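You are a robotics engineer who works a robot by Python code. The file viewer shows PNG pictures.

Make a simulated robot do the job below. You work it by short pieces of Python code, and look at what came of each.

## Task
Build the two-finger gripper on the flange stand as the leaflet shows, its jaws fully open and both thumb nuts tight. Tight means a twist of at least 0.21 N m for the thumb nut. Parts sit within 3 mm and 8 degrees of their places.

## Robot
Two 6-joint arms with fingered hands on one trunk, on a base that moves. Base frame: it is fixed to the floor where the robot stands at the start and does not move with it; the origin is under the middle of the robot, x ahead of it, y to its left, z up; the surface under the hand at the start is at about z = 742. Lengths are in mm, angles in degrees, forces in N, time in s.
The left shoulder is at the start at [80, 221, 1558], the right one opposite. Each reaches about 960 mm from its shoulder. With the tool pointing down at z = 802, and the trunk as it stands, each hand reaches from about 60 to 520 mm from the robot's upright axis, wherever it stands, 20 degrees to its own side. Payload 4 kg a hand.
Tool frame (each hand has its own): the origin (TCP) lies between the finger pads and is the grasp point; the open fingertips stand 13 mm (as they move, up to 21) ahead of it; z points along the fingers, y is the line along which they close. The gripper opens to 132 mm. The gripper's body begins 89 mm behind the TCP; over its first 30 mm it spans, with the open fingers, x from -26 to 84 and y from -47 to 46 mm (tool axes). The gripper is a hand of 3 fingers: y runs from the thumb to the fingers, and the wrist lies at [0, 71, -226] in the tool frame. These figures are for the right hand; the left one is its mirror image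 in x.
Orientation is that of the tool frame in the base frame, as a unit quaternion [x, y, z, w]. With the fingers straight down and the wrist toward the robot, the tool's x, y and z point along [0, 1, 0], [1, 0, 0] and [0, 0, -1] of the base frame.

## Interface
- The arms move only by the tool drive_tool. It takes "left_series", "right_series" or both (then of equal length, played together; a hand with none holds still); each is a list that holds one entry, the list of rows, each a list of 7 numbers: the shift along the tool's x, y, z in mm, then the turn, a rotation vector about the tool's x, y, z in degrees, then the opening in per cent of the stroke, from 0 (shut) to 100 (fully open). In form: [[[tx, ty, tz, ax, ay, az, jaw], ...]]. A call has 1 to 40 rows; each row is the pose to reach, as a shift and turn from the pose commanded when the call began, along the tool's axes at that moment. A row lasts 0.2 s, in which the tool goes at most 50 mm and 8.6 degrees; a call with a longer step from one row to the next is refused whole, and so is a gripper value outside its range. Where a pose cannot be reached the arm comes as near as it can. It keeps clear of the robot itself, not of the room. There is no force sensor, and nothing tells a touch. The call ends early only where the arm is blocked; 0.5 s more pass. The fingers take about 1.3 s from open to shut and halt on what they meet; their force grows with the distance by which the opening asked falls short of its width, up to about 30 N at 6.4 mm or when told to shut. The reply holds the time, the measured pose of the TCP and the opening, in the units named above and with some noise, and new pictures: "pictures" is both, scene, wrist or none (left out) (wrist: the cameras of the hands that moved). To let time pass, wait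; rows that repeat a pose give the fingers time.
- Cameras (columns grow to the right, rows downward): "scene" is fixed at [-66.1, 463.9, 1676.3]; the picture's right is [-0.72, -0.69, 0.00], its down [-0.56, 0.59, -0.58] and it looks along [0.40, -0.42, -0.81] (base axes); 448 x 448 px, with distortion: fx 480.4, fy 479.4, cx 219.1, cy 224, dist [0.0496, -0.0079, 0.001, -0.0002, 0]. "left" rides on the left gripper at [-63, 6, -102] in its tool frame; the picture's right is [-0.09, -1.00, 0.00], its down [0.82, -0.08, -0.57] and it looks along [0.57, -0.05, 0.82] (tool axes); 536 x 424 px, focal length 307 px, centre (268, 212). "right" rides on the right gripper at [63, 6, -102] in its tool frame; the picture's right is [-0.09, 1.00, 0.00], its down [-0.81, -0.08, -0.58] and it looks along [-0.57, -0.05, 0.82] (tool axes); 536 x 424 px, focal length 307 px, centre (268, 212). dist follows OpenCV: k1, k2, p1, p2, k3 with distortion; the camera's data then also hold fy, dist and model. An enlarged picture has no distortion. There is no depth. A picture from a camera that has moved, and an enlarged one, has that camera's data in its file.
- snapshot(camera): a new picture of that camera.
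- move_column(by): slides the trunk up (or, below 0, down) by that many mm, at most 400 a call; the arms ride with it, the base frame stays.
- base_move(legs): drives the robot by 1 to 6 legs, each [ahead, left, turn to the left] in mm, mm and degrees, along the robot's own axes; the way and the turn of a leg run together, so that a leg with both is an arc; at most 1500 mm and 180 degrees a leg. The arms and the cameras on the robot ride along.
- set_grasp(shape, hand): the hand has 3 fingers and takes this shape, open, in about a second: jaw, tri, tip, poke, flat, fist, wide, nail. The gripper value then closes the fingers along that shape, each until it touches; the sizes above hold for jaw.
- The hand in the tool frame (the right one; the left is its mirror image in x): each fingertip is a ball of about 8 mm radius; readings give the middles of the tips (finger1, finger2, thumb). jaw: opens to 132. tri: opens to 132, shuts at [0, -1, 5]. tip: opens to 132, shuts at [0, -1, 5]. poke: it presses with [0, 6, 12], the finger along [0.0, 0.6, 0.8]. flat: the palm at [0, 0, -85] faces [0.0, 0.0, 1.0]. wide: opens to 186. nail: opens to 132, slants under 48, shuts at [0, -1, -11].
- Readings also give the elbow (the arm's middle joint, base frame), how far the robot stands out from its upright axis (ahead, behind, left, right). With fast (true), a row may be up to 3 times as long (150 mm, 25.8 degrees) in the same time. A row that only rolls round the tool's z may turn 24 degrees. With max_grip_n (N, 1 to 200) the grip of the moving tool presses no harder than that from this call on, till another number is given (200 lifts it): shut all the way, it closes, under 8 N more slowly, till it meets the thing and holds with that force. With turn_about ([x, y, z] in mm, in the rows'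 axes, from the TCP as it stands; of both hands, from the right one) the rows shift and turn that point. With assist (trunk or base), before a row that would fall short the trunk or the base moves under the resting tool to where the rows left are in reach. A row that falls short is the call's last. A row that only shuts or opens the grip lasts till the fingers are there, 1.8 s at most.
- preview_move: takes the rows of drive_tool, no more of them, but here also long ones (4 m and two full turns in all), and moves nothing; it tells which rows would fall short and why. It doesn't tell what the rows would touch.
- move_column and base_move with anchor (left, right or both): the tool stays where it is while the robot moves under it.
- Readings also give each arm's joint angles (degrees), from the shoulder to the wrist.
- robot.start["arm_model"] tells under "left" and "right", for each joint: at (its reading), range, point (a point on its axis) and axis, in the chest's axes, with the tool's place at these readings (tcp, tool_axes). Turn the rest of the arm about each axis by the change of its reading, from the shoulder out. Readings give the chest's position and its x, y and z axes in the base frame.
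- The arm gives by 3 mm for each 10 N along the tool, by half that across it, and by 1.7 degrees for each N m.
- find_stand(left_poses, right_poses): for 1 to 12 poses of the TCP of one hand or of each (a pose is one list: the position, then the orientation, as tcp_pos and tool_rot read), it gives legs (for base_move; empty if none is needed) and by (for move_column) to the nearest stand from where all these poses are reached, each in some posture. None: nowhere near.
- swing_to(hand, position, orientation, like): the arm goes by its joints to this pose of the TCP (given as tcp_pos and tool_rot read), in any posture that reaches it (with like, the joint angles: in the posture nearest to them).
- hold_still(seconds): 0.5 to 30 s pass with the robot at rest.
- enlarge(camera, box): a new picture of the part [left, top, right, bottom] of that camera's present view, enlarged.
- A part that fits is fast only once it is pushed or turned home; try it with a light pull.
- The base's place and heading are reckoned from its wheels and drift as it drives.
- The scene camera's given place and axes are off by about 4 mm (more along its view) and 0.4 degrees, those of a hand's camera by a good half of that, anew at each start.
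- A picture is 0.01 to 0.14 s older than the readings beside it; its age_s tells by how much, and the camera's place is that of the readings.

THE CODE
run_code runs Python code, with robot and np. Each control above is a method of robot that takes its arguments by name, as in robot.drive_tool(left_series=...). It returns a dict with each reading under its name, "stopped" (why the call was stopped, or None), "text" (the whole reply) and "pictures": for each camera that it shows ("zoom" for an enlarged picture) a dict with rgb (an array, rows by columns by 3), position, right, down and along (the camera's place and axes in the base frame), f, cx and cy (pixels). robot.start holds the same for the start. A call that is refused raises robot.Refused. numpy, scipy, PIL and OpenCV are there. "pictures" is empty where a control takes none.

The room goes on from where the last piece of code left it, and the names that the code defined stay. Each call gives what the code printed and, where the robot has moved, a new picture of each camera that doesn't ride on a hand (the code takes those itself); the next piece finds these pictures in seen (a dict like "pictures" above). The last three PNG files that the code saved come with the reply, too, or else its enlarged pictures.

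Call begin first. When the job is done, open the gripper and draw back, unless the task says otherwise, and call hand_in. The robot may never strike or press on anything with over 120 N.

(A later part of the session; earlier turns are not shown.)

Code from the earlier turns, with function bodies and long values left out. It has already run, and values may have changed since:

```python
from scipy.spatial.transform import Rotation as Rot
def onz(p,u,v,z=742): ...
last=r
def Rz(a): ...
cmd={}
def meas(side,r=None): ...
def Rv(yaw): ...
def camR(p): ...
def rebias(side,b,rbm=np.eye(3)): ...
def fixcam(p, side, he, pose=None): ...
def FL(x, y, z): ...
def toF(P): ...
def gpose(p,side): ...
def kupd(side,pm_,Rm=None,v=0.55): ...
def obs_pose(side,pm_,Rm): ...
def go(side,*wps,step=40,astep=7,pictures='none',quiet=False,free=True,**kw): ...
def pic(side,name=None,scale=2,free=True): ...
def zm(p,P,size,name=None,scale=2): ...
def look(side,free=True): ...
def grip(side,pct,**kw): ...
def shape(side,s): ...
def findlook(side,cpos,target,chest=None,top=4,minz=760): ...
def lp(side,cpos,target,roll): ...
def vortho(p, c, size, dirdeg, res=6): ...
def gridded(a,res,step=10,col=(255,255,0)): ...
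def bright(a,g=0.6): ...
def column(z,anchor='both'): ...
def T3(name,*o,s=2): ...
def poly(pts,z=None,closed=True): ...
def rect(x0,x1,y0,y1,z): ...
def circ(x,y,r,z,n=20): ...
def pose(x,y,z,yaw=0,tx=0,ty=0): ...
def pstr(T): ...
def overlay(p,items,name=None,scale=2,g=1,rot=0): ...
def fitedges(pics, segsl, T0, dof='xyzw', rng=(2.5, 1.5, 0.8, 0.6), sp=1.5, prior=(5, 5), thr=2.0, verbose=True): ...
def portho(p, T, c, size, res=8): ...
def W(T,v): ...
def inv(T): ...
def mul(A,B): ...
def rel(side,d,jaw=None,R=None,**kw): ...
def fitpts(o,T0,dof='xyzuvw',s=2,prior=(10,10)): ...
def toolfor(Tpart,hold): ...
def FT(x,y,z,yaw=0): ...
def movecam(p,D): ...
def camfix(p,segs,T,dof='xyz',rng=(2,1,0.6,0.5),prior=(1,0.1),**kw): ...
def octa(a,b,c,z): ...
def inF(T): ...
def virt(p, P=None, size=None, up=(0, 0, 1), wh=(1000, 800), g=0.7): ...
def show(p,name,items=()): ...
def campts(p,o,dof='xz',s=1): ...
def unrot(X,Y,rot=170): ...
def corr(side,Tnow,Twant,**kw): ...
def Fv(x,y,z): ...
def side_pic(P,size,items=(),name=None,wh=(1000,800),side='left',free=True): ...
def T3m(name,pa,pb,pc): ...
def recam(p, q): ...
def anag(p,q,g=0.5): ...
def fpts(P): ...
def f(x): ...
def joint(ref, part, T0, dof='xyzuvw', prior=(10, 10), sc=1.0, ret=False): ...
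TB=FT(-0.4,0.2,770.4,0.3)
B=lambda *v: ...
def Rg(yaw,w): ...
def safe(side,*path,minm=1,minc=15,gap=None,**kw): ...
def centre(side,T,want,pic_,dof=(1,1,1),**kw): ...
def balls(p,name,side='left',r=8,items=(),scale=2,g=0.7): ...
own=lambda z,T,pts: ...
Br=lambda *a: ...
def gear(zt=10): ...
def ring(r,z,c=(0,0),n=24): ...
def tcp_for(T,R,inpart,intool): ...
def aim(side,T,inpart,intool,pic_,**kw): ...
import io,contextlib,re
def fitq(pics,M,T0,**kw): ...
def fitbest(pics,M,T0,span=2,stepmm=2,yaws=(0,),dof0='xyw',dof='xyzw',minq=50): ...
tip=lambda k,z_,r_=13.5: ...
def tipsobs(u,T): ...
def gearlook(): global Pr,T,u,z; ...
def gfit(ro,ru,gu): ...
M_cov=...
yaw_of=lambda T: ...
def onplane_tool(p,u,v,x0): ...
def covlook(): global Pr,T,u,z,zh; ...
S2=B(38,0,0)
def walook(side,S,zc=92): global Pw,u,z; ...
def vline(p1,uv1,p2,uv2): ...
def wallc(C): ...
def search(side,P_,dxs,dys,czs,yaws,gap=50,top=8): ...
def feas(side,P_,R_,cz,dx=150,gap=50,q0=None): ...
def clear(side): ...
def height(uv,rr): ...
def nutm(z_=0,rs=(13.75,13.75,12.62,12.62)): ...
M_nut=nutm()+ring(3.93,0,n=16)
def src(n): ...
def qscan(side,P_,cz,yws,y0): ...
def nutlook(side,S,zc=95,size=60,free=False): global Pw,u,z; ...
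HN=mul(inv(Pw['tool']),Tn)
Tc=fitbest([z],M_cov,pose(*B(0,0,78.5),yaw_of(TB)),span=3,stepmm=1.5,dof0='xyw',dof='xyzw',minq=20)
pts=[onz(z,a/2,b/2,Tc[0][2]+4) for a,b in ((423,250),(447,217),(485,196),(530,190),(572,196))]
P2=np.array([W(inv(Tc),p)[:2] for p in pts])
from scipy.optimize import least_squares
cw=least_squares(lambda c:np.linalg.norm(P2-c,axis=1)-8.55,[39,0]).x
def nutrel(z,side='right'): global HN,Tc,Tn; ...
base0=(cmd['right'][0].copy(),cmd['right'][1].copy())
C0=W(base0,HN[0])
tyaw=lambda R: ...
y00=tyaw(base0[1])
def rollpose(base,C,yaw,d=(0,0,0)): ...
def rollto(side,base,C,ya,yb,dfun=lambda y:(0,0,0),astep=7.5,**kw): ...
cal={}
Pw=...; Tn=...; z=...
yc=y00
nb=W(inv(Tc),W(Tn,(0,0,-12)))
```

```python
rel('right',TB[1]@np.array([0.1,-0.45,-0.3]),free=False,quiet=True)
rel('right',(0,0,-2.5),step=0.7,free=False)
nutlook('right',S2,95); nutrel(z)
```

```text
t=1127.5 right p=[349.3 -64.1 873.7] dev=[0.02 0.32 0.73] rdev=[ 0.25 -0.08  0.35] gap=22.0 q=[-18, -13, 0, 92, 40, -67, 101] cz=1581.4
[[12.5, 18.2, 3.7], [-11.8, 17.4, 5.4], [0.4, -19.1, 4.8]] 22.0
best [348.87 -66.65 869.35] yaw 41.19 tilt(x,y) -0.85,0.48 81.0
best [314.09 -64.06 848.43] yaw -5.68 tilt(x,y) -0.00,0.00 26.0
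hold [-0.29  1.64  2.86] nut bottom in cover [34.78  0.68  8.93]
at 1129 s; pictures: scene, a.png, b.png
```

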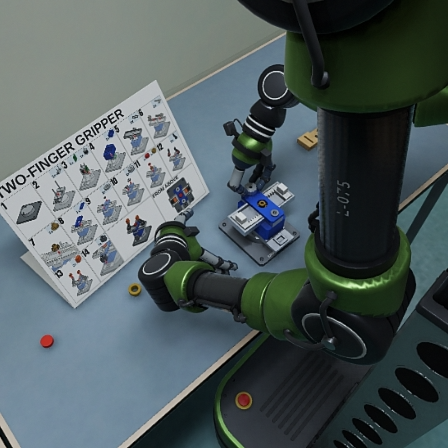

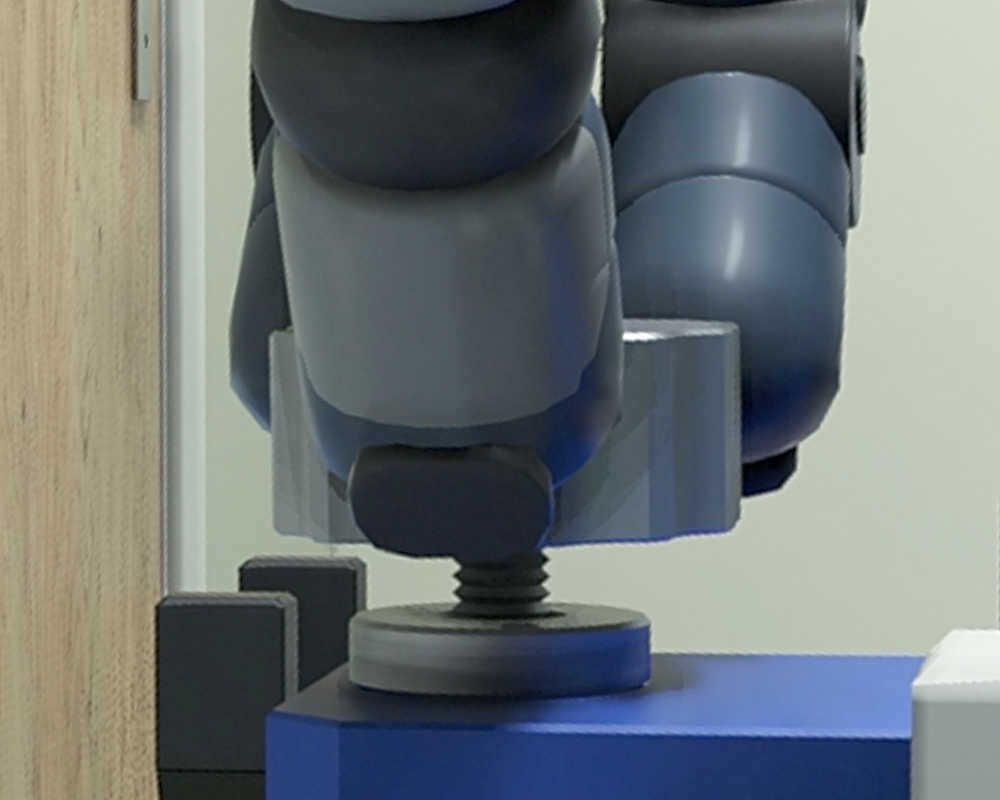

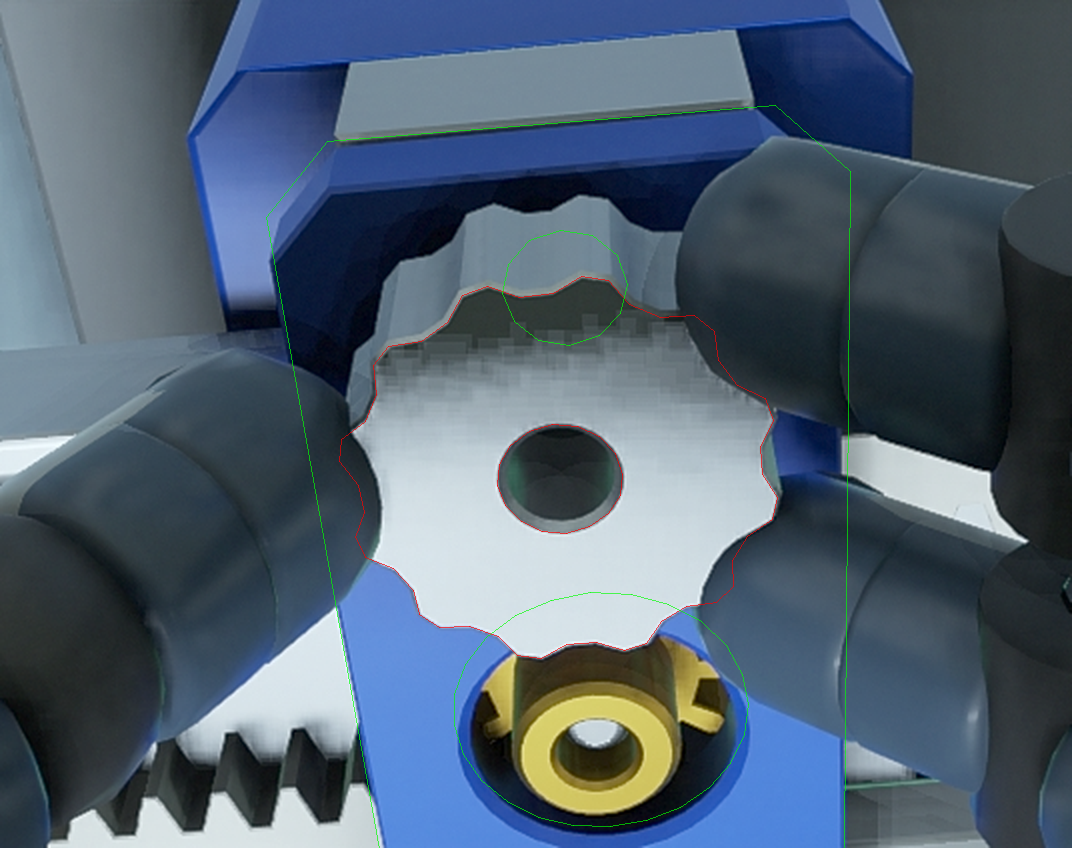

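```python
Tc=pose(310.3,-64.1,849.4,-5.0)
rel('right',TB[1]@np.array([0.15,0.3,-1.3]),step=0.7,free=False)
nutlook('right',S2,95)
Tn=fitbest([z],M_nut,mul(Pw['tool'],HN),span=0,dof0='xyw',dof='xyzuvw'); print(mul(inv(Pw['tool']),Tn)[0])
```

```text
t=1129.1 right p=[348.6 -64.3 873.5] dev=[-0.86 -0.16  1.83] rdev=[ 0.25 -0.08  0.35] gap=22.1 q=[-18, -13, 0, 91, 40, -67, 101] cz=1581.4
[[12.1, 16.9, 4.1], [-11.8, 17.4, 5.4], [0.4, -19.1, 4.8]] 22.1
best [349.84 -66.58 869.35] yaw 40.98 tilt(x,y) 0.00,-0.03 78.0
[-0.27  1.45  2.93]
at 1130 s; pictures: scene, b.png, a.png
```

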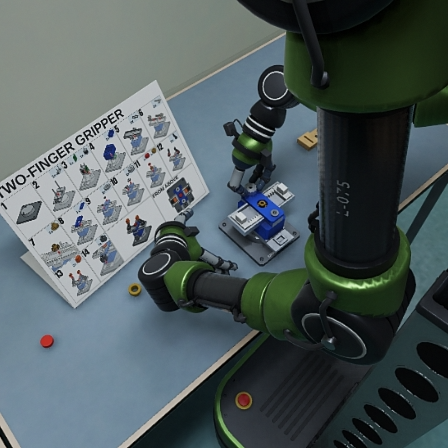

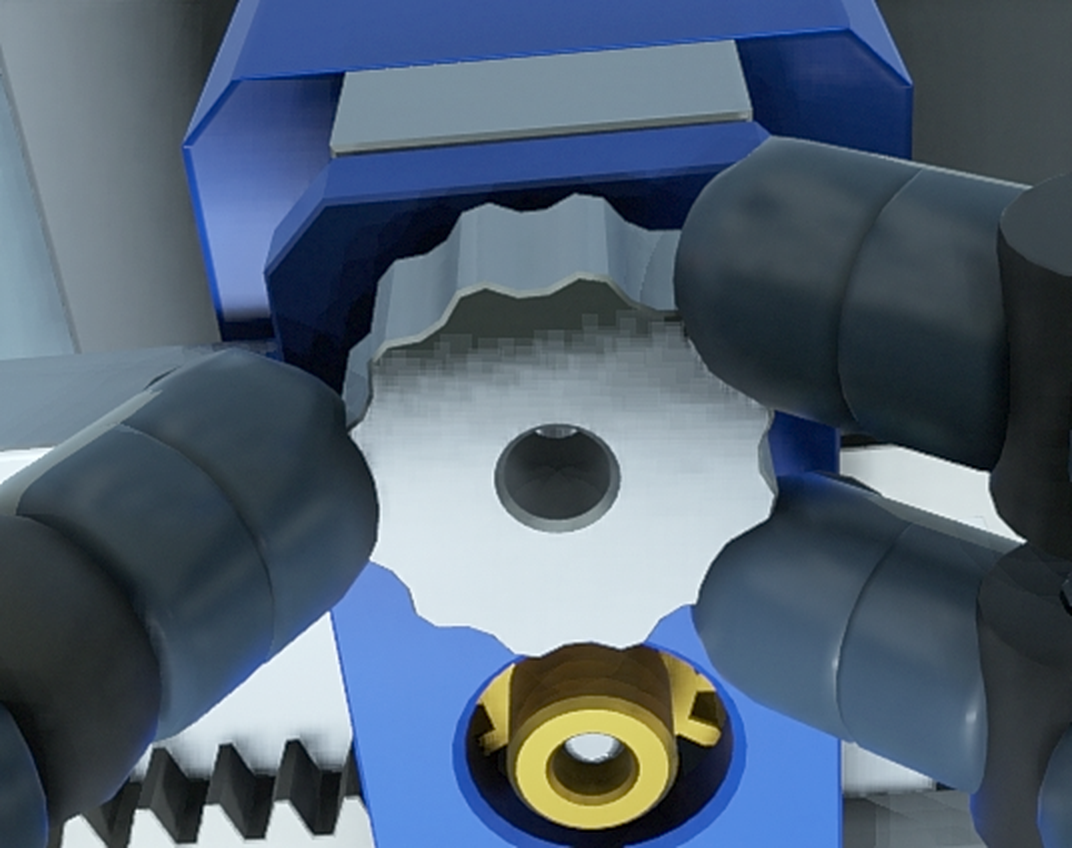

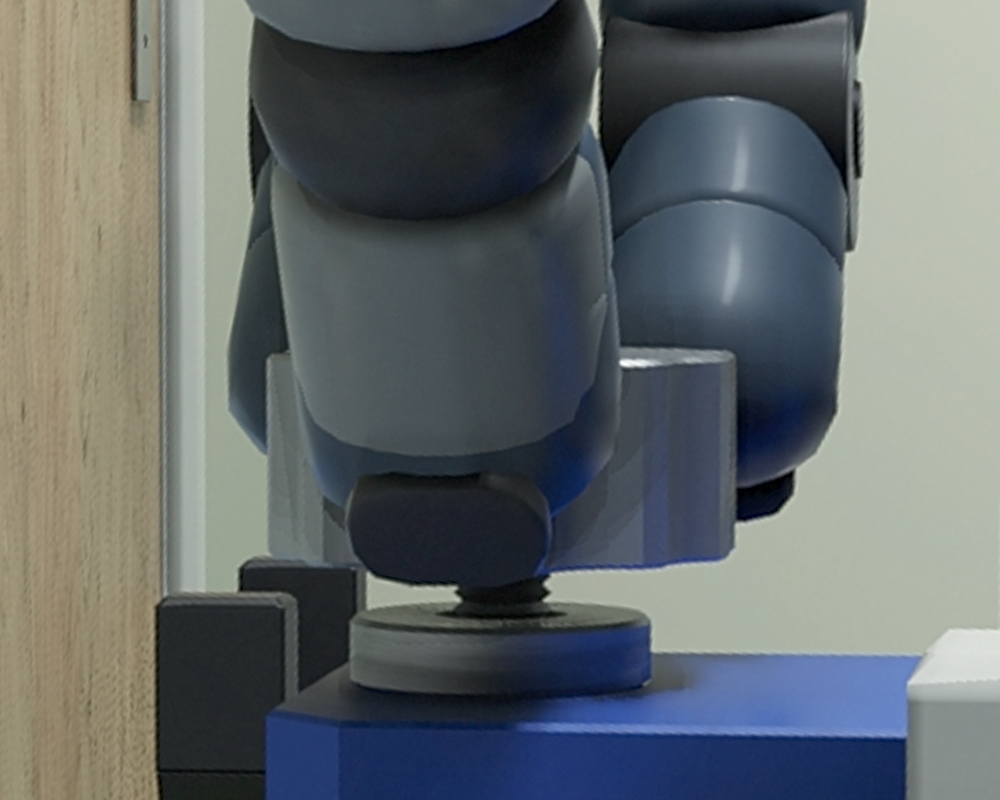

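```python
rel('right',TB[1]@np.array([0,0.3,-1.5]),step=0.7,free=False)
nutlook('right',S2,95)
Tn=fitbest([z],M_nut,mul(Pw['tool'],HN),span=0,dof0='xyw',dof='xyzuvw'); print(mul(inv(Pw['tool']),Tn)[0])
```

```text
t=1130.9 right p=[348.8 -64.1 873. ] dev=[-0.68 -0.26  2.83] rdev=[ 0.25 -0.08  0.35] gap=22.2 q=[-18, -13, 0, 91, 40, -66, 101] cz=1581.5
[[12.1, 16.9, 4.1], [-11.8, 17.4, 5.4], [0.5, -18.7, 2.9]] 22.2
best [349.76 -66.54 869.35] yaw 40.97 tilt(x,y) 0.03,-0.07 81.0
[-0.37  1.76  2.4 ]
at 1132 s; pictures: scene, b.png, a.png
```

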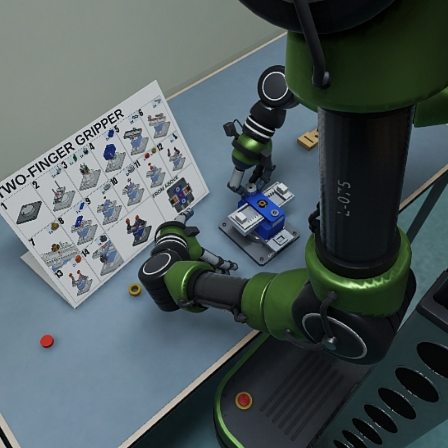

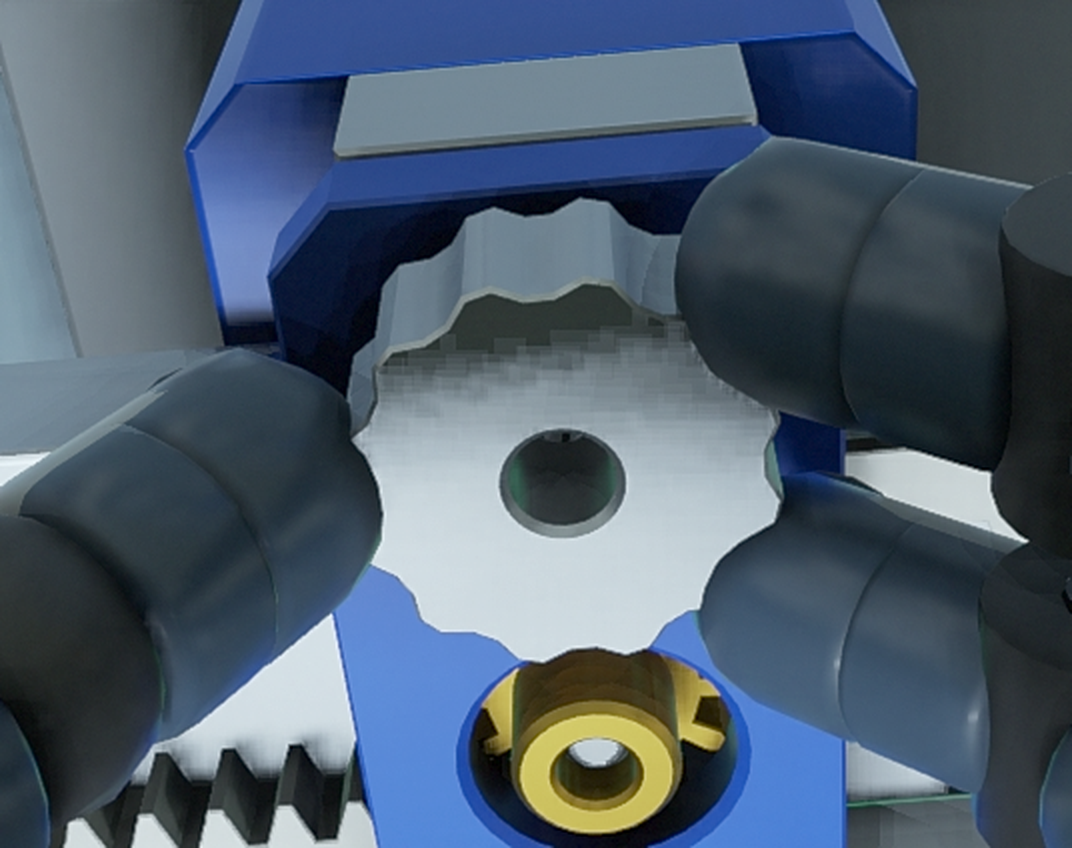

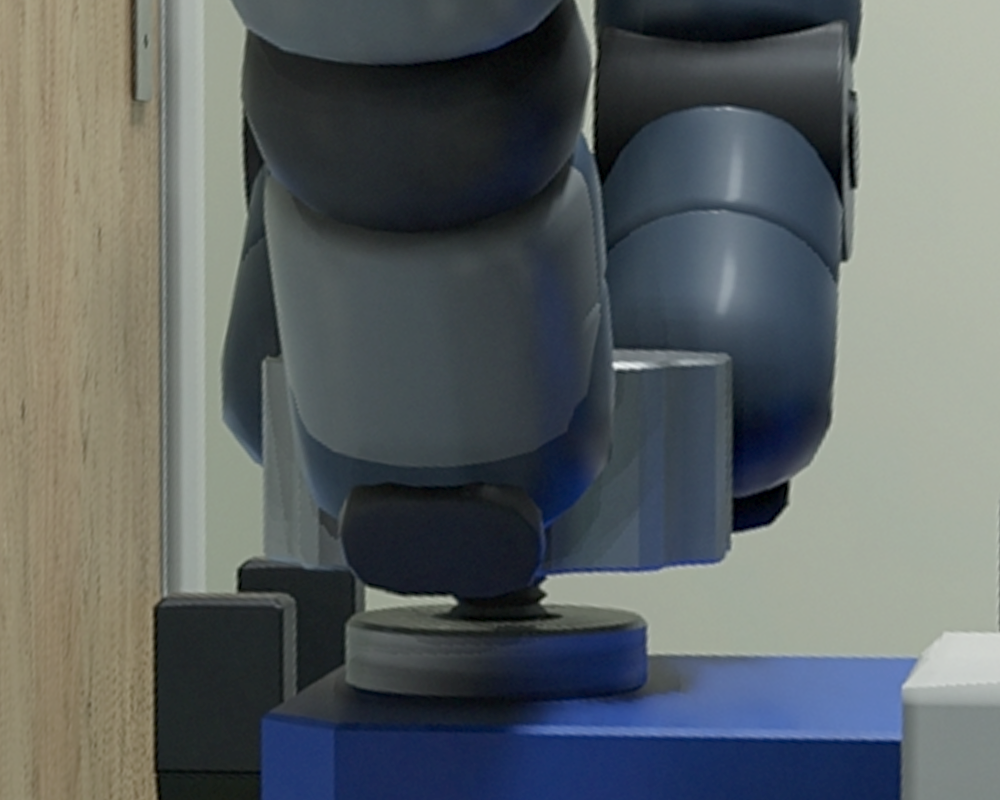

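```python
rel('right',(0,0,0.4),free=False,quiet=True)
base0=(cmd['right'][0].copy(),cmd['right'][1].copy()); C0=W(base0,(-0.35,1.7,2.4)); print(C0, S2)
rollto('right',base0,C0,tyaw(base0[1]),-140,astep=5,dfun=lambda y:(0,0,-0.12*(y+95)/-45)); yc=-140
u=side_pic(S2+[0,0,92],60,[],'c.png',side='left')
grip('right',26)
nutlook('right',S2,92)
Tn=fitbest([z],M_nut,(mul(Pw['tool'],HN)),span=0,dof0='xyw',dof='xyzuvw'); print(mul(inv(Pw['tool']),Tn)[0])
```

```text
[348.94 -65.54 868.21] [348.79 -67.45 770.4 ]
t=1134.5 right p=[350.3 -63.9 872.1] dev=[-0.23  0.82  1.65] rdev=[-0.07 -0.03  0.31] gap=22.5 q=[-27, -18, 0, 95, 14, -40, 159] cz=1581.4
 grip 26 gap 34.9 [[11.9, 24.0, 5.6], [-11.9, 24.7, 4.6], [-0.4, -25.5, 3.8]] 
[[11.5, 24.9, 4.8], [-11.9, 24.7, 4.6], [-0.4, -25.5, 3.8]] 35.2
best [349.44 -66.32 868.97] yaw -2.41 tilt(x,y) 0.23,-0.13 98.0
[0.66 2.1  1.79]
at 1137 s; pictures: scene, c.png, b.png, a.png
```

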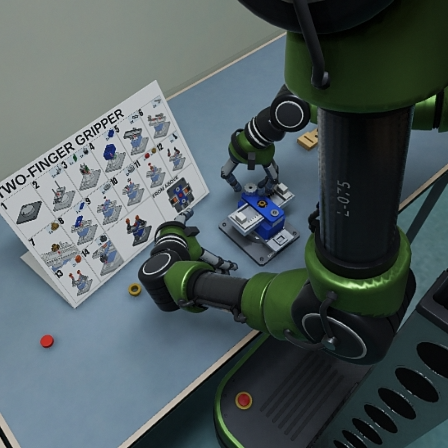

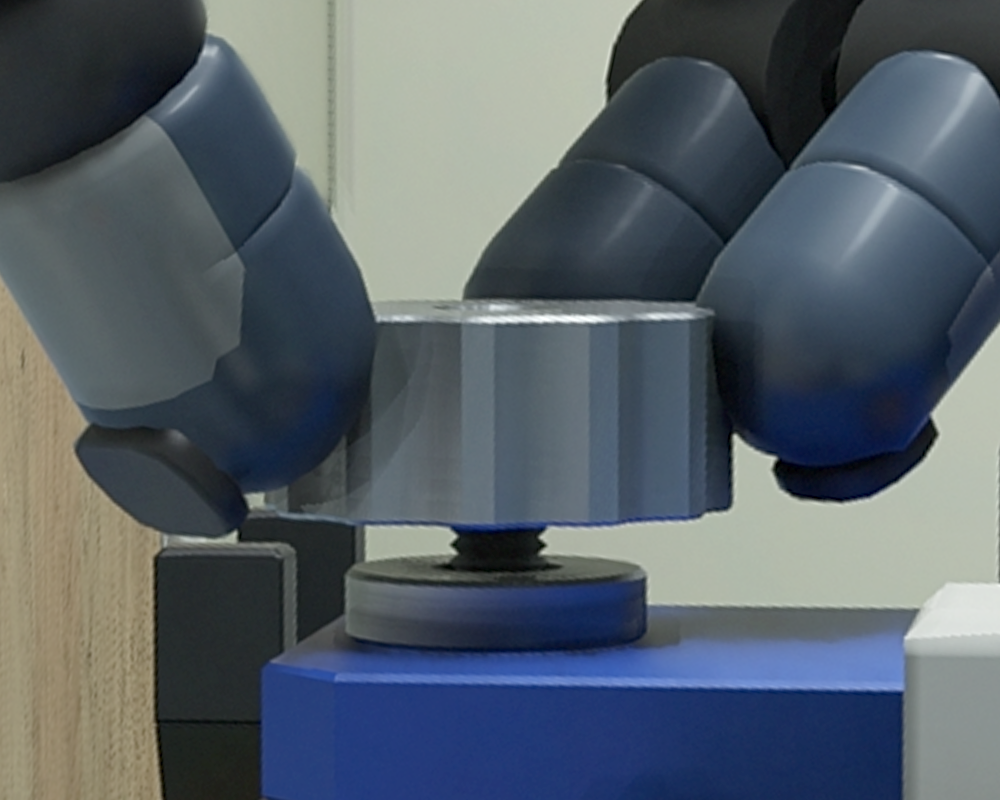

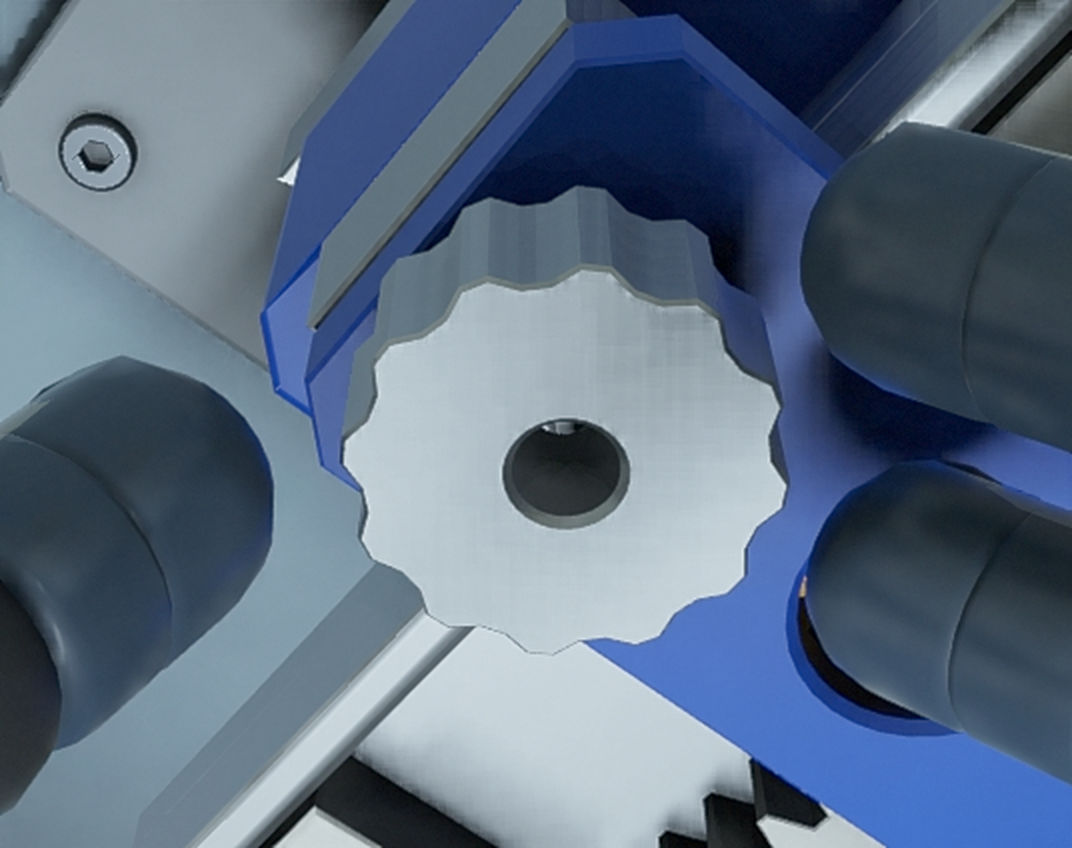

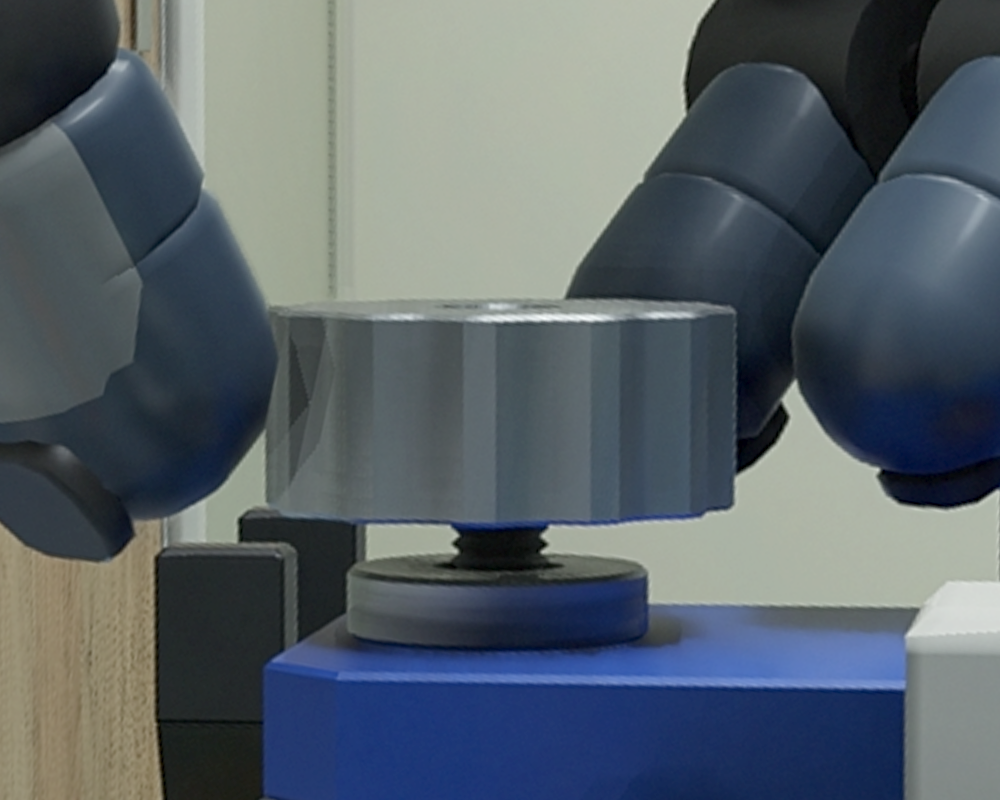

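```python
HOLD=np.array([-0.3,1.8,1.8])
YS=[-140,-110,-80,-50,-20]
class Scr:
    def __init__(s,side,C,ys,hold): s.side=side; s.C=np.array(C,float); s.ys=list(ys); s.cor=np.zeros((len(ys),3)); s.hold=np.array(hold,float); s.T=None; s.yaw=None
    def pose(s,y,dz=0):
        c=np.array([np.interp(y,s.ys,s.cor[:,k]) for k in range(3)]); R=Rv(y)
        return (s.C+c+[0,0,dz]-R@s.hold,R)
    def roll(s,*ys,dz=0,astep=7.5,quiet=True):
        wps=[]; ya=s.yaw; tot=sum(abs(b-a) for a,b in zip((ya,)+ys[:-1],ys)); done=0
        for yb in ys:
            n=max(1,int(np.ceil(abs(yb-ya)/astep-1e-6)))
            for y in np.linspace(ya,yb,n+1)[1:]:
                done+=abs(yb-ya)/n; wps.append(s.pose(y,dz*done/max(tot,1e-9)))
            ya=yb
        s.yaw=ya; s.C[2]+=dz
        r=go(s.side,*wps,astep=8.5,step=40,free=False,quiet=quiet)
        if r.get('odd') or r['stopped']: raise RuntimeError('stroke ended early')
        return r
    def see(s,name=None,yaws=range(0,30,5)):
        P=look(s.side,False); zz=zm(P,W(P['tool'],s.hold),60)
        T=fitbest_q([zz],M_nut,pose(*W(P['tool'],s.hold),0),yaws)
        s.T=T; s.h=W(inv(P['tool']),T[0]); s.P=P; s.z=zz
        s.ph=(tyaw(P['tool'][1])-yaw_of(T)-15+15)%30-15
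        if name: overlay(zz,[(M_nut,T)],name,g=0.7)
        return s.h
def fitbest_q(pics,M,T0,yaws):
    best=None
    Tr,q_=fitq(pics,ring(3.35,0),T0,dof='xy',rng=(3,2,1.2,0.8))
    for Tb in (T0,Tr):
        for yw_ in yaws:
            T,q_=fitq(pics,M,(Tb[0],Rz(yw_)),dof='xyw',rng=(1.5,0.8))
            if best is None or q_>best[1]: best=(T,q_)
    T,q_=fitq(pics,M,best[0],dof='xyzw',rng=(0.8,0.6,0.6))
    if q_<55: raise RuntimeError('poor fit %s'%q_)
    return T
SR=Scr('right',C0+[0,0,0.2],YS,HOLD); SR.yaw=-140
go('right',SR.pose(-140),free=False,quiet=True)
SR.roll(-12,-20)
E=[]
for y in YS[::-1]:
    if y!=SR.yaw: SR.roll(y)
    h=SR.see(); e=Rv(y)@(h-HOLD); E.append(e); print(y,h,e,round(SR.ph,1))
```

```text
-20 [-0.01  2.17  1.49] [0.44 0.15 0.31] -2.5
-50 [-0.37  2.4   0.99] [ 0.33 -0.5   0.81] -2.5
-80 [0.18 2.34 1.11] [ 0.57 -0.45  0.69] -2.7
-110 [1.14 2.13 1.19] [ 1.25 -0.8   0.61] -2.4
-140 [0.92 0.21 0.79] [2.   0.08 1.01] -2.7
at 1150 s; pictures: scene, 2198_zoom.png, 2202_zoom.png, 2206_zoom.png
```

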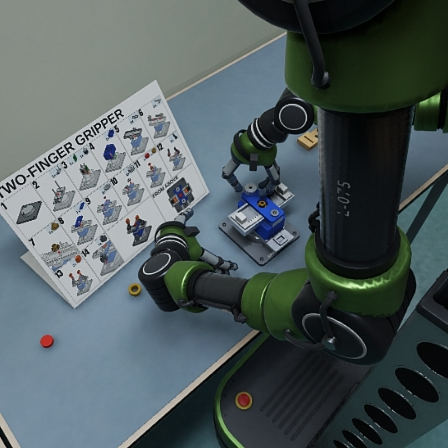

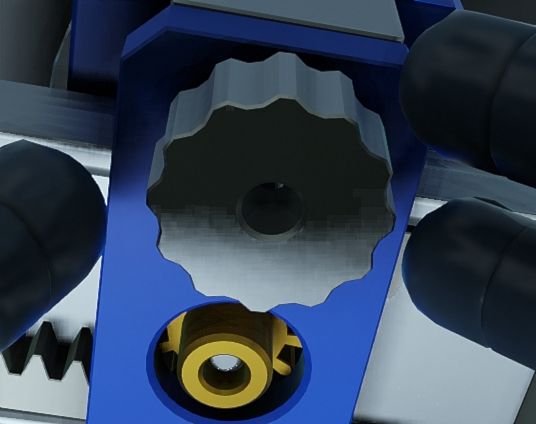

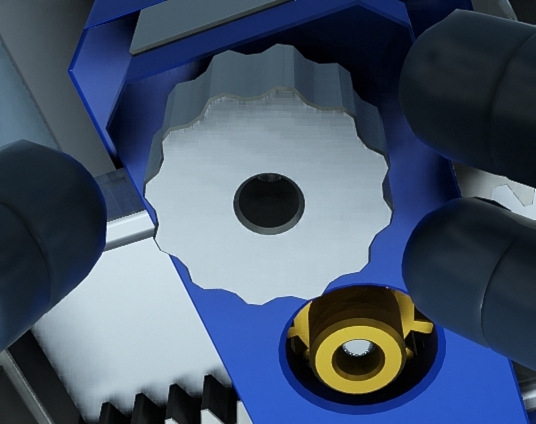

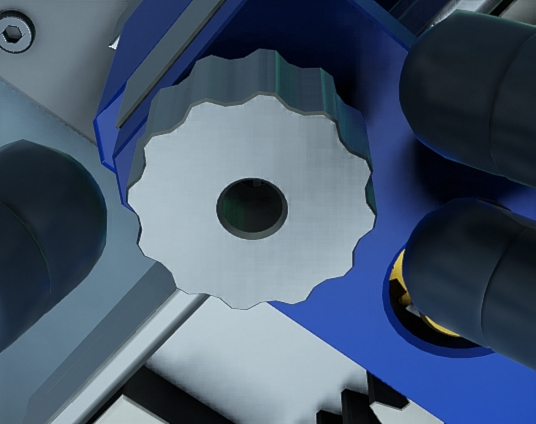

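```python
SR.cor+=np.array(E[::-1])*[1,1,0]; SR.hold=np.array([-0.3,1.8,1.8])
def stroke(s,ya=-20,yb=-140,N=7,op=26,pitch=True,astep=7.5,zt=1.2):
    s.roll(ya+8,ya)
    h=s.see(); ph0=s.ph; e=Rv(ya)@(h-[s.hold[0],s.hold[1],zt])
    if np.linalg.norm(e)>3.5: raise RuntimeError('off %s'%e)
    if np.linalg.norm(e)>0.4:
        s.C+=e*0.8; go(s.side,s.pose(ya),free=False,quiet=True)
    with contextlib.redirect_stdout(io.StringIO()): grip(s.side,0,max_grip_n=N)
    g0=last[s.side+'_finger_gap']
    s.roll(yb,dz=(yb-ya)/360 if pitch else 0,astep=astep); g1=last[s.side+'_finger_gap']
    with contextlib.redirect_stdout(io.StringIO()): grip(s.side,op)
    h2=s.see()
    print('stroke: start',h,'ph %.1f'%ph0,'gaps',g0,g1,'end',h2,'ph %.1f'%s.ph,'t',last['time'])
for i in range(3): stroke(SR)
u=side_pic(S2+[0,0,92],60,[],'a.png',side='left')
```

```text
stroke: start [-1.55  1.89  2.14] ph -2.5 gaps 21.8 20.6 end [-0.66  2.66  0.1 ] ph -4.6 t 1162.5
stroke: start [-0.61  1.95  0.25] ph -5.0 gaps 19.7 19.5 end [-0.92  3.09  1.24] ph -6.9 t 1174.6
stroke: start [-0.67  1.26  0.21] ph -6.6 gaps 18.5 17.3 end [-1.23  1.81  2.4 ] ph -7.7 t 1186.8
at 1187 s; pictures: scene, a.png
```

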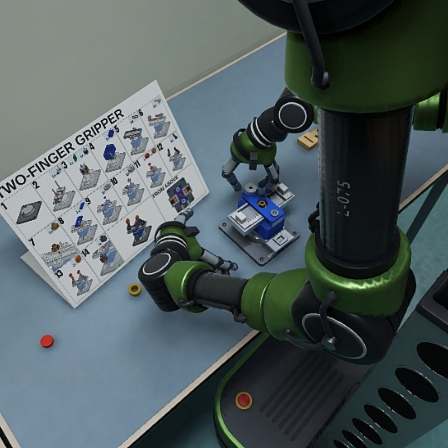

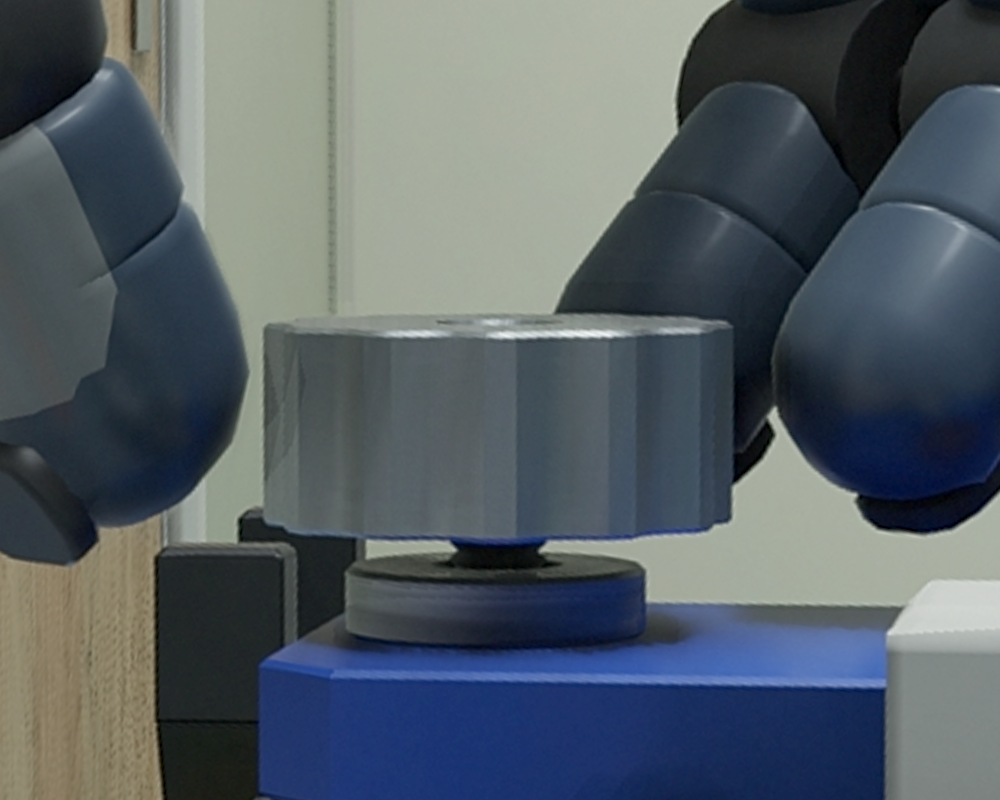

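```python
for i in range(5): stroke(SR,zt=1.0)
u=side_pic(S2+[0,0,92],60,[],'a.png',side='left')
```

```text
stroke: start [-0.43  2.78  1.21] ph -7.6 gaps 20.4 18.8 end [-0.37  2.44  2.03] ph -8.2 t 1199.5
stroke: start [0.07 2.25 2.15] ph -8.1 gaps 19.6 20.0 end [-0.94  3.06  1.55] ph -8.8 t 1211.6
stroke: start [-1.42  1.53  0.68] ph -8.8 gaps 19.9 20.5 end [-1.49  0.84  2.45] ph -9.7 t 1224.5
stroke: start [0.83 2.42 2.13] ph -9.9 gaps 20.1 21.4 end [-1.92  2.84  1.04] ph -11.3 t 1236.9
stroke: start [-0.37  1.31  0.82] ph -11.6 gaps 21.7 19.8 end [-1.36  1.96  1.44] ph -12.3 t 1249.2
at 1250 s; pictures: scene, a.png
```

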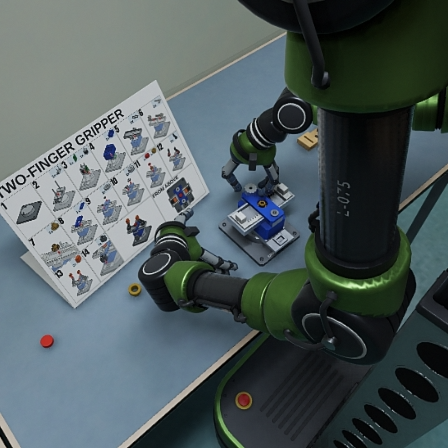

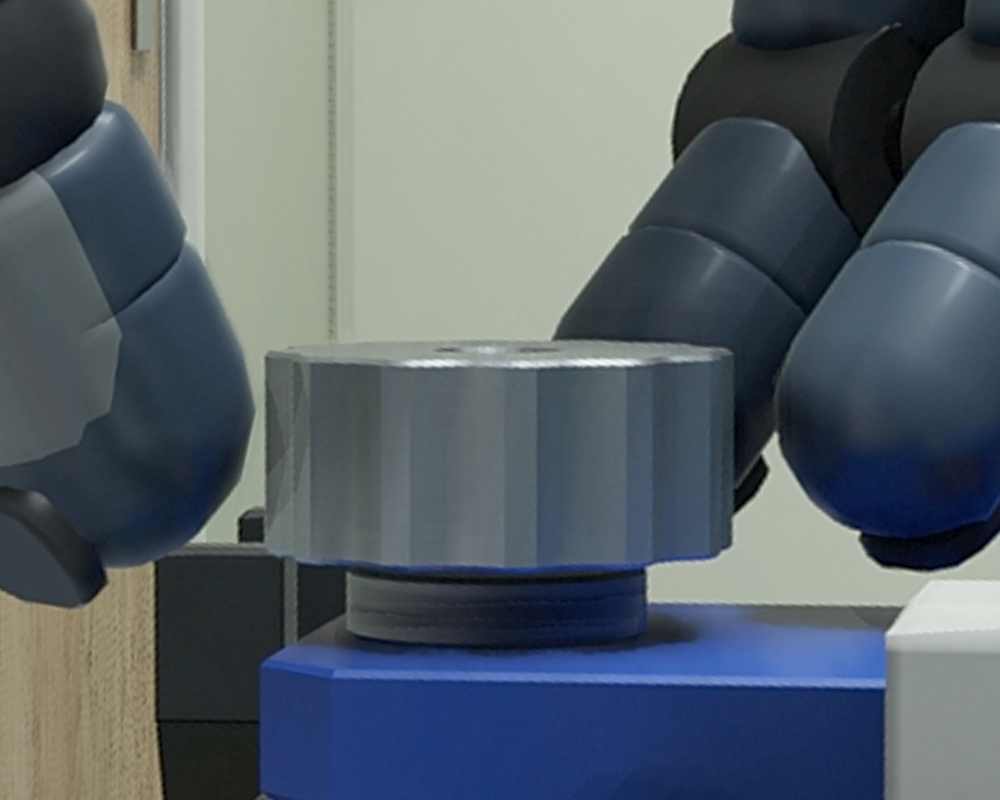

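```python
stroke(SR,zt=1.0)
def track(s,ya=-20,yb=-140,N=7,op=26,dy=12,stopslip=14,zt=1.0,pitch=True):
    s.roll(ya+8,ya)
    h=s.see(); e=Rv(ya)@(h-[s.hold[0],s.hold[1],zt])
    if np.linalg.norm(e)>3.5: raise RuntimeError('off %s'%e)
    if np.linalg.norm(e)>0.4: s.C+=e*0.8; go(s.side,s.pose(ya),free=False,quiet=True)
    h=s.see(); T=s.T; n0=yaw_of(T); print('start',h,'ph %.1f'%s.ph,'nut yaw %.1f'%n0); acc=0
    grip(s.side,0,max_grip_n=N)
    y=ya; log=[]
    while y>yb:
        y=max(y-dy,yb); s.roll(y,dz=-dy/360 if pitch else 0,astep=4)
        P=look(s.side,False); zz=zm(P,W(P['tool'],s.hold),60)
        best=None
        for d_ in (0,-dy/2,-dy):
            Tq,q_=fitq([zz],M_nut,(W(P['tool'],h),Rz(d_)@T[1]),dof='xyw',rng=(1.5,1.0,0.8))
            Tq,q_=fitq([zz],M_nut,Tq,dof='xyzw',rng=(0.8,0.6))
            if best is None or q_>best[1]: best=(Tq,q_)
        d_=(yaw_of(best[0])-yaw_of(T)+dy/2+15)%30-15-dy/2; acc+=d_; T=best[0]; h=W(inv(P['tool']),T[0])
        rd=np.degrees(Rot.from_matrix(meas(s.side)[1]@cmd[s.side][1].T).as_rotvec())
        print(' y',y,'nut turned %.1f'%acc,'slip %.1f'%((ya-y)+acc),'q',best[1],'h',h,'rdev',rd,'gap',last[s.side+'_finger_gap'],last[s.side+'_fingertips'])
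        if (ya-y)+acc>stopslip: break
    s.T=T; s.z=zz; overlay(zz,[(M_nut,T)],'b.png',g=0.7)
track(SR)
u=side_pic(S2+[0,0,92],60,[],'a.png',side='left')
```

```text
stroke: start [-0.62  1.5   1.06] ph -12.1 gaps 20.1 19.3 end [-1.23  1.65  1.14] ph -12.7 t 1262.1
start [-0.53  1.99  0.9 ] ph -12.4 nut yaw 7.7
 grip 0 gap 21.0 [[12.2, 17.7, 4.5], [-12.3, 19.0, 5.1], [-0.1, -17.7, 3.8]] 
 y -32 nut turned -11.7 slip 0.3 q 95.0 h [-0.21  2.21  0.25] rdev [-0.01  0.26  0.15] gap 21.2 [[12.2, 17.7, 4.5], [-12.3, 19.0, 5.1], [-0.1, -17.7, 3.8]]
 y -44 nut turned -23.2 slip 0.8 q 90.0 h [-0.24  2.17  0.73] rdev [0.36 0.03 0.52] gap 21.2 [[12.2, 17.7, 4.5], [-12.3, 19.0, 5.1], [-0.1, -17.7, 3.8]]
 y -56 nut turned -35.6 slip 0.4 q 89.0 h [-0.19  1.75  0.89] rdev [0.08 0.14 0.08] gap 21.0 [[12.2, 17.7, 4.5], [-12.3, 19.0, 5.1], [0.2, -19.3, 3.8]]
 y -68 nut turned -47.6 slip 0.4 q 75.0 h [-0.44  2.11  0.68] rdev [ 0.36 -0.05  0.15] gap 21.3 [[12.2, 17.7, 4.5], [-12.4, 18.2, 3.2], [0.2, -17.4, 4.3]]
 y -80 nut turned -59.1 slip 0.9 q 84.0 h [-0.76  2.18  1.17] rdev [0.21 0.25 0.55] gap 21.1 [[12.2, 17.7, 4.5], [-12.8, 19.0, 4.9], [0.2, -17.4, 4.3]]
 y -92 nut turned -71.3 slip 0.7 q 93.0 h [-0.77  2.54  0.7 ] rdev [ 0.23 -0.12  0.4 ] gap 21.6 [[12.2, 17.7, 4.5], [-12.8, 19.0, 4.9], [0.2, -17.4, 4.3]]
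 y -104 nut turned -83.4 slip 0.6 q 90.0 h [-0.51  2.41  0.52] rdev [0.13 0.1  0.45] gap 22.0 [[12.2, 17.7, 4.5], [-12.8, 19.0, 4.9], [0.2, -17.4, 4.3]]
 y -116 nut turned -95.7 slip 0.3 q 95.0 h [-0.77  2.09  0.42] rdev [ 0.2  -0.16  0.35] gap 22.0 [[12.2, 17.7, 4.5], [-12.0, 18.5, 3.7], [0.2, -17.4, 4.3]]
 y -128 nut turned -107.9 slip 0.1 q 93.0 h [-1.03  2.14  0.41] rdev [0.04 0.11 0.19] gap 22.0 [[12.2, 17.7, 4.5], [-12.0, 18.5, 3.7], [0.2, -17.4, 4.3]]
 y -140 nut turned -119.6 slip 0.4 q 93.0 h [-0.72  2.52  0.77] rdev [0.3  0.11 0.46] gap 21.9 [[12.2, 17.7, 4.5], [-12.1, 18.8, 5.0], [0.2, -17.4, 4.3]]
at 1284 s; pictures: scene, b.png, a.png
```

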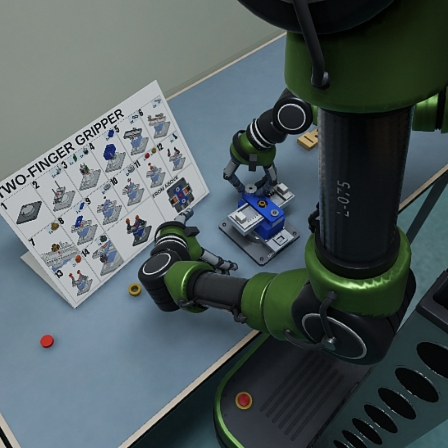

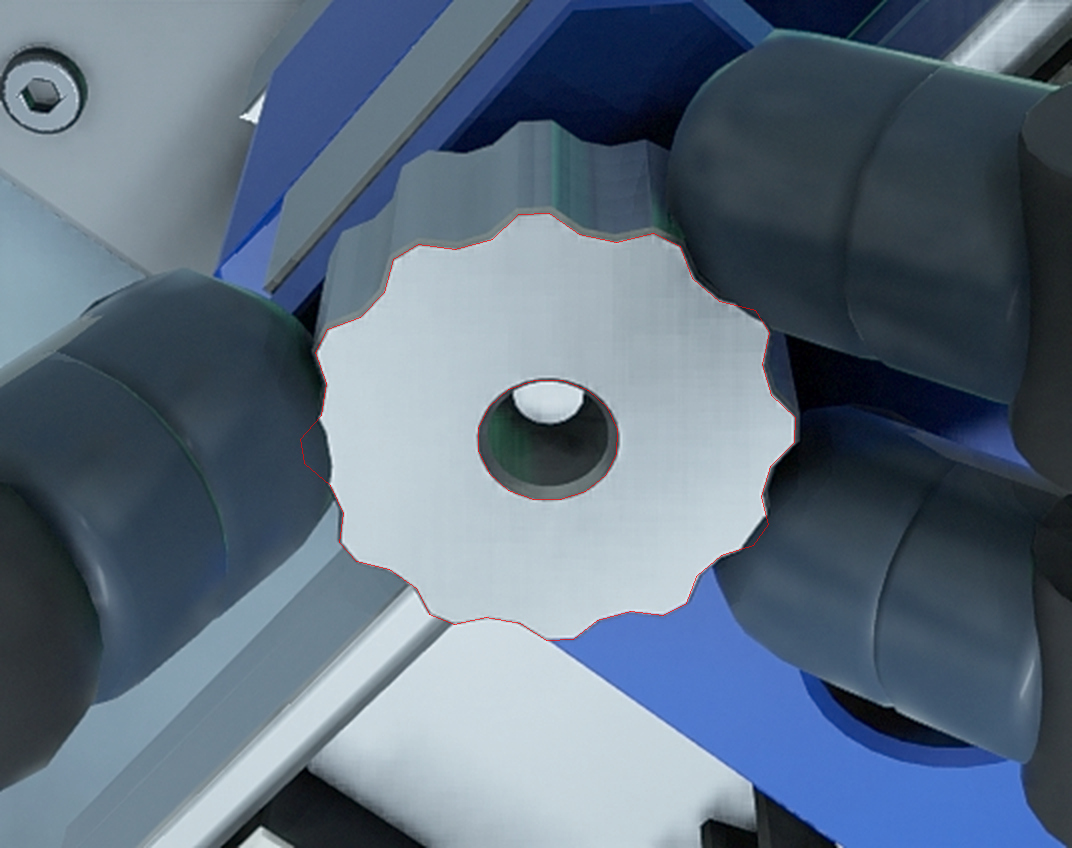

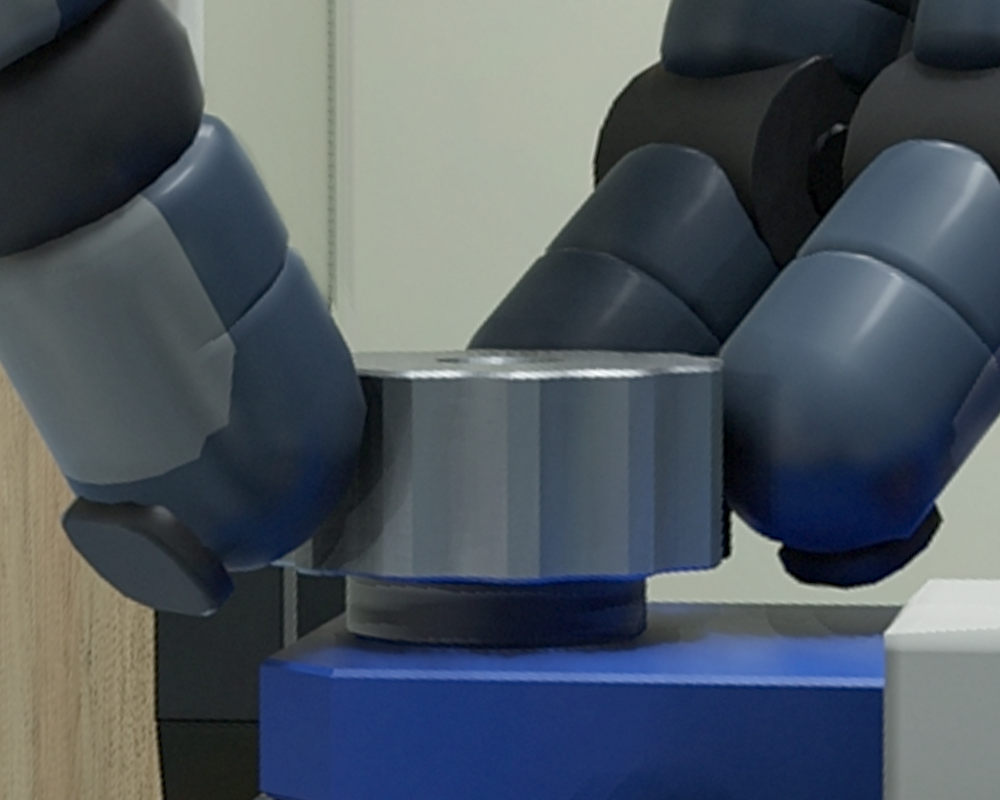

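```python
grip('right',25)
track(SR,zt=1.2)
u=side_pic(S2+[0,0,92],60,[],'a.png',side='left')
```

```text
grip 25 gap 32.2 [[12.1, 24.0, 5.2], [-12.2, 23.6, 5.2], [0.1, -24.5, 3.6]] 
start [-0.09  1.96  1.37] ph -12.8 nut yaw 8.2
 grip 0 gap 20.1 [[12.2, 17.5, 5.2], [-11.3, 19.4, 5.4], [0.1, -17.7, 3.7]] 
 y -32 nut turned -11.7 slip 0.3 q 93.0 h [-0.25  2.27  0.93] rdev [0.   0.   0.41] gap 19.7 [[12.2, 17.5, 5.2], [-11.3, 19.4, 5.4], [0.1, -17.7, 3.7]]
 y -44 nut turned -24.0 slip 0.0 q 93.0 h [0.09 1.71 1.29] rdev [0.06 0.15 0.16] gap 19.7 [[12.2, 17.5, 5.2], [-11.7, 18.7, 6.1], [0.6, -19.7, 3.9]]
 y -56 nut turned -35.9 slip 0.1 q 92.0 h [0.09 1.45 0.93] rdev [ 0.36 -0.01  0.33] gap 19.7 [[11.4, 17.5, 5.0], [-11.7, 18.7, 6.1], [0.6, -19.7, 3.9]]
 y -68 nut turned -47.7 slip 0.3 q 75.0 h [0.02 1.61 1.39] rdev [0.11 0.02 0.26] gap 19.7 [[12.3, 17.4, 4.8], [-11.7, 18.7, 6.1], [0.6, -19.7, 3.9]]
 y -80 nut turned -59.7 slip 0.3 q 85.0 h [-0.08  1.48  1.19] rdev [0.09 0.24 0.33] gap 19.7 [[12.7, 17.3, 5.2], [-11.7, 18.7, 6.1], [0.6, -19.7, 3.9]]
 y -92 nut turned -71.7 slip 0.3 q 90.0 h [0.06 1.4  0.93] rdev [ 0.23 -0.12  0.4 ] gap 19.8 [[12.7, 17.3, 5.2], [-11.7, 18.7, 6.1], [0.6, -19.7, 3.9]]
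 y -104 nut turned -83.7 slip 0.3 q 90.0 h [-0.06  1.37  1.37] rdev [ 0.19 -0.37 -0.01] gap 19.8 [[12.7, 17.3, 5.2], [-11.7, 18.7, 6.1], [0.6, -19.7, 3.9]]
 y -116 nut turned -95.2 slip 0.8 q 92.0 h [-0.37  1.53  1.36] rdev [0.14 0.09 0.57] gap 19.6 [[12.7, 17.3, 5.2], [-11.7, 18.7, 6.1], [0.6, -19.7, 3.9]]
 y -128 nut turned -106.4 slip 1.6 q 90.0 h [-0.52  1.74  1.24] rdev [ 0.22 -0.07  0.33] gap 19.8 [[12.7, 17.3, 5.2], [-11.7, 18.7, 6.1], [0.6, -19.7, 3.9]]
 y -140 nut turned -117.9 slip 2.1 q 90.0 h [-0.26  2.05  1.03] rdev [0.15 0.31 0.2 ] gap 19.8 [[12.7, 17.3, 5.2], [-11.7, 18.7, 6.1], [0.6, -19.7, 3.9]]
at 1308 s; pictures: scene, b.png, a.png
```

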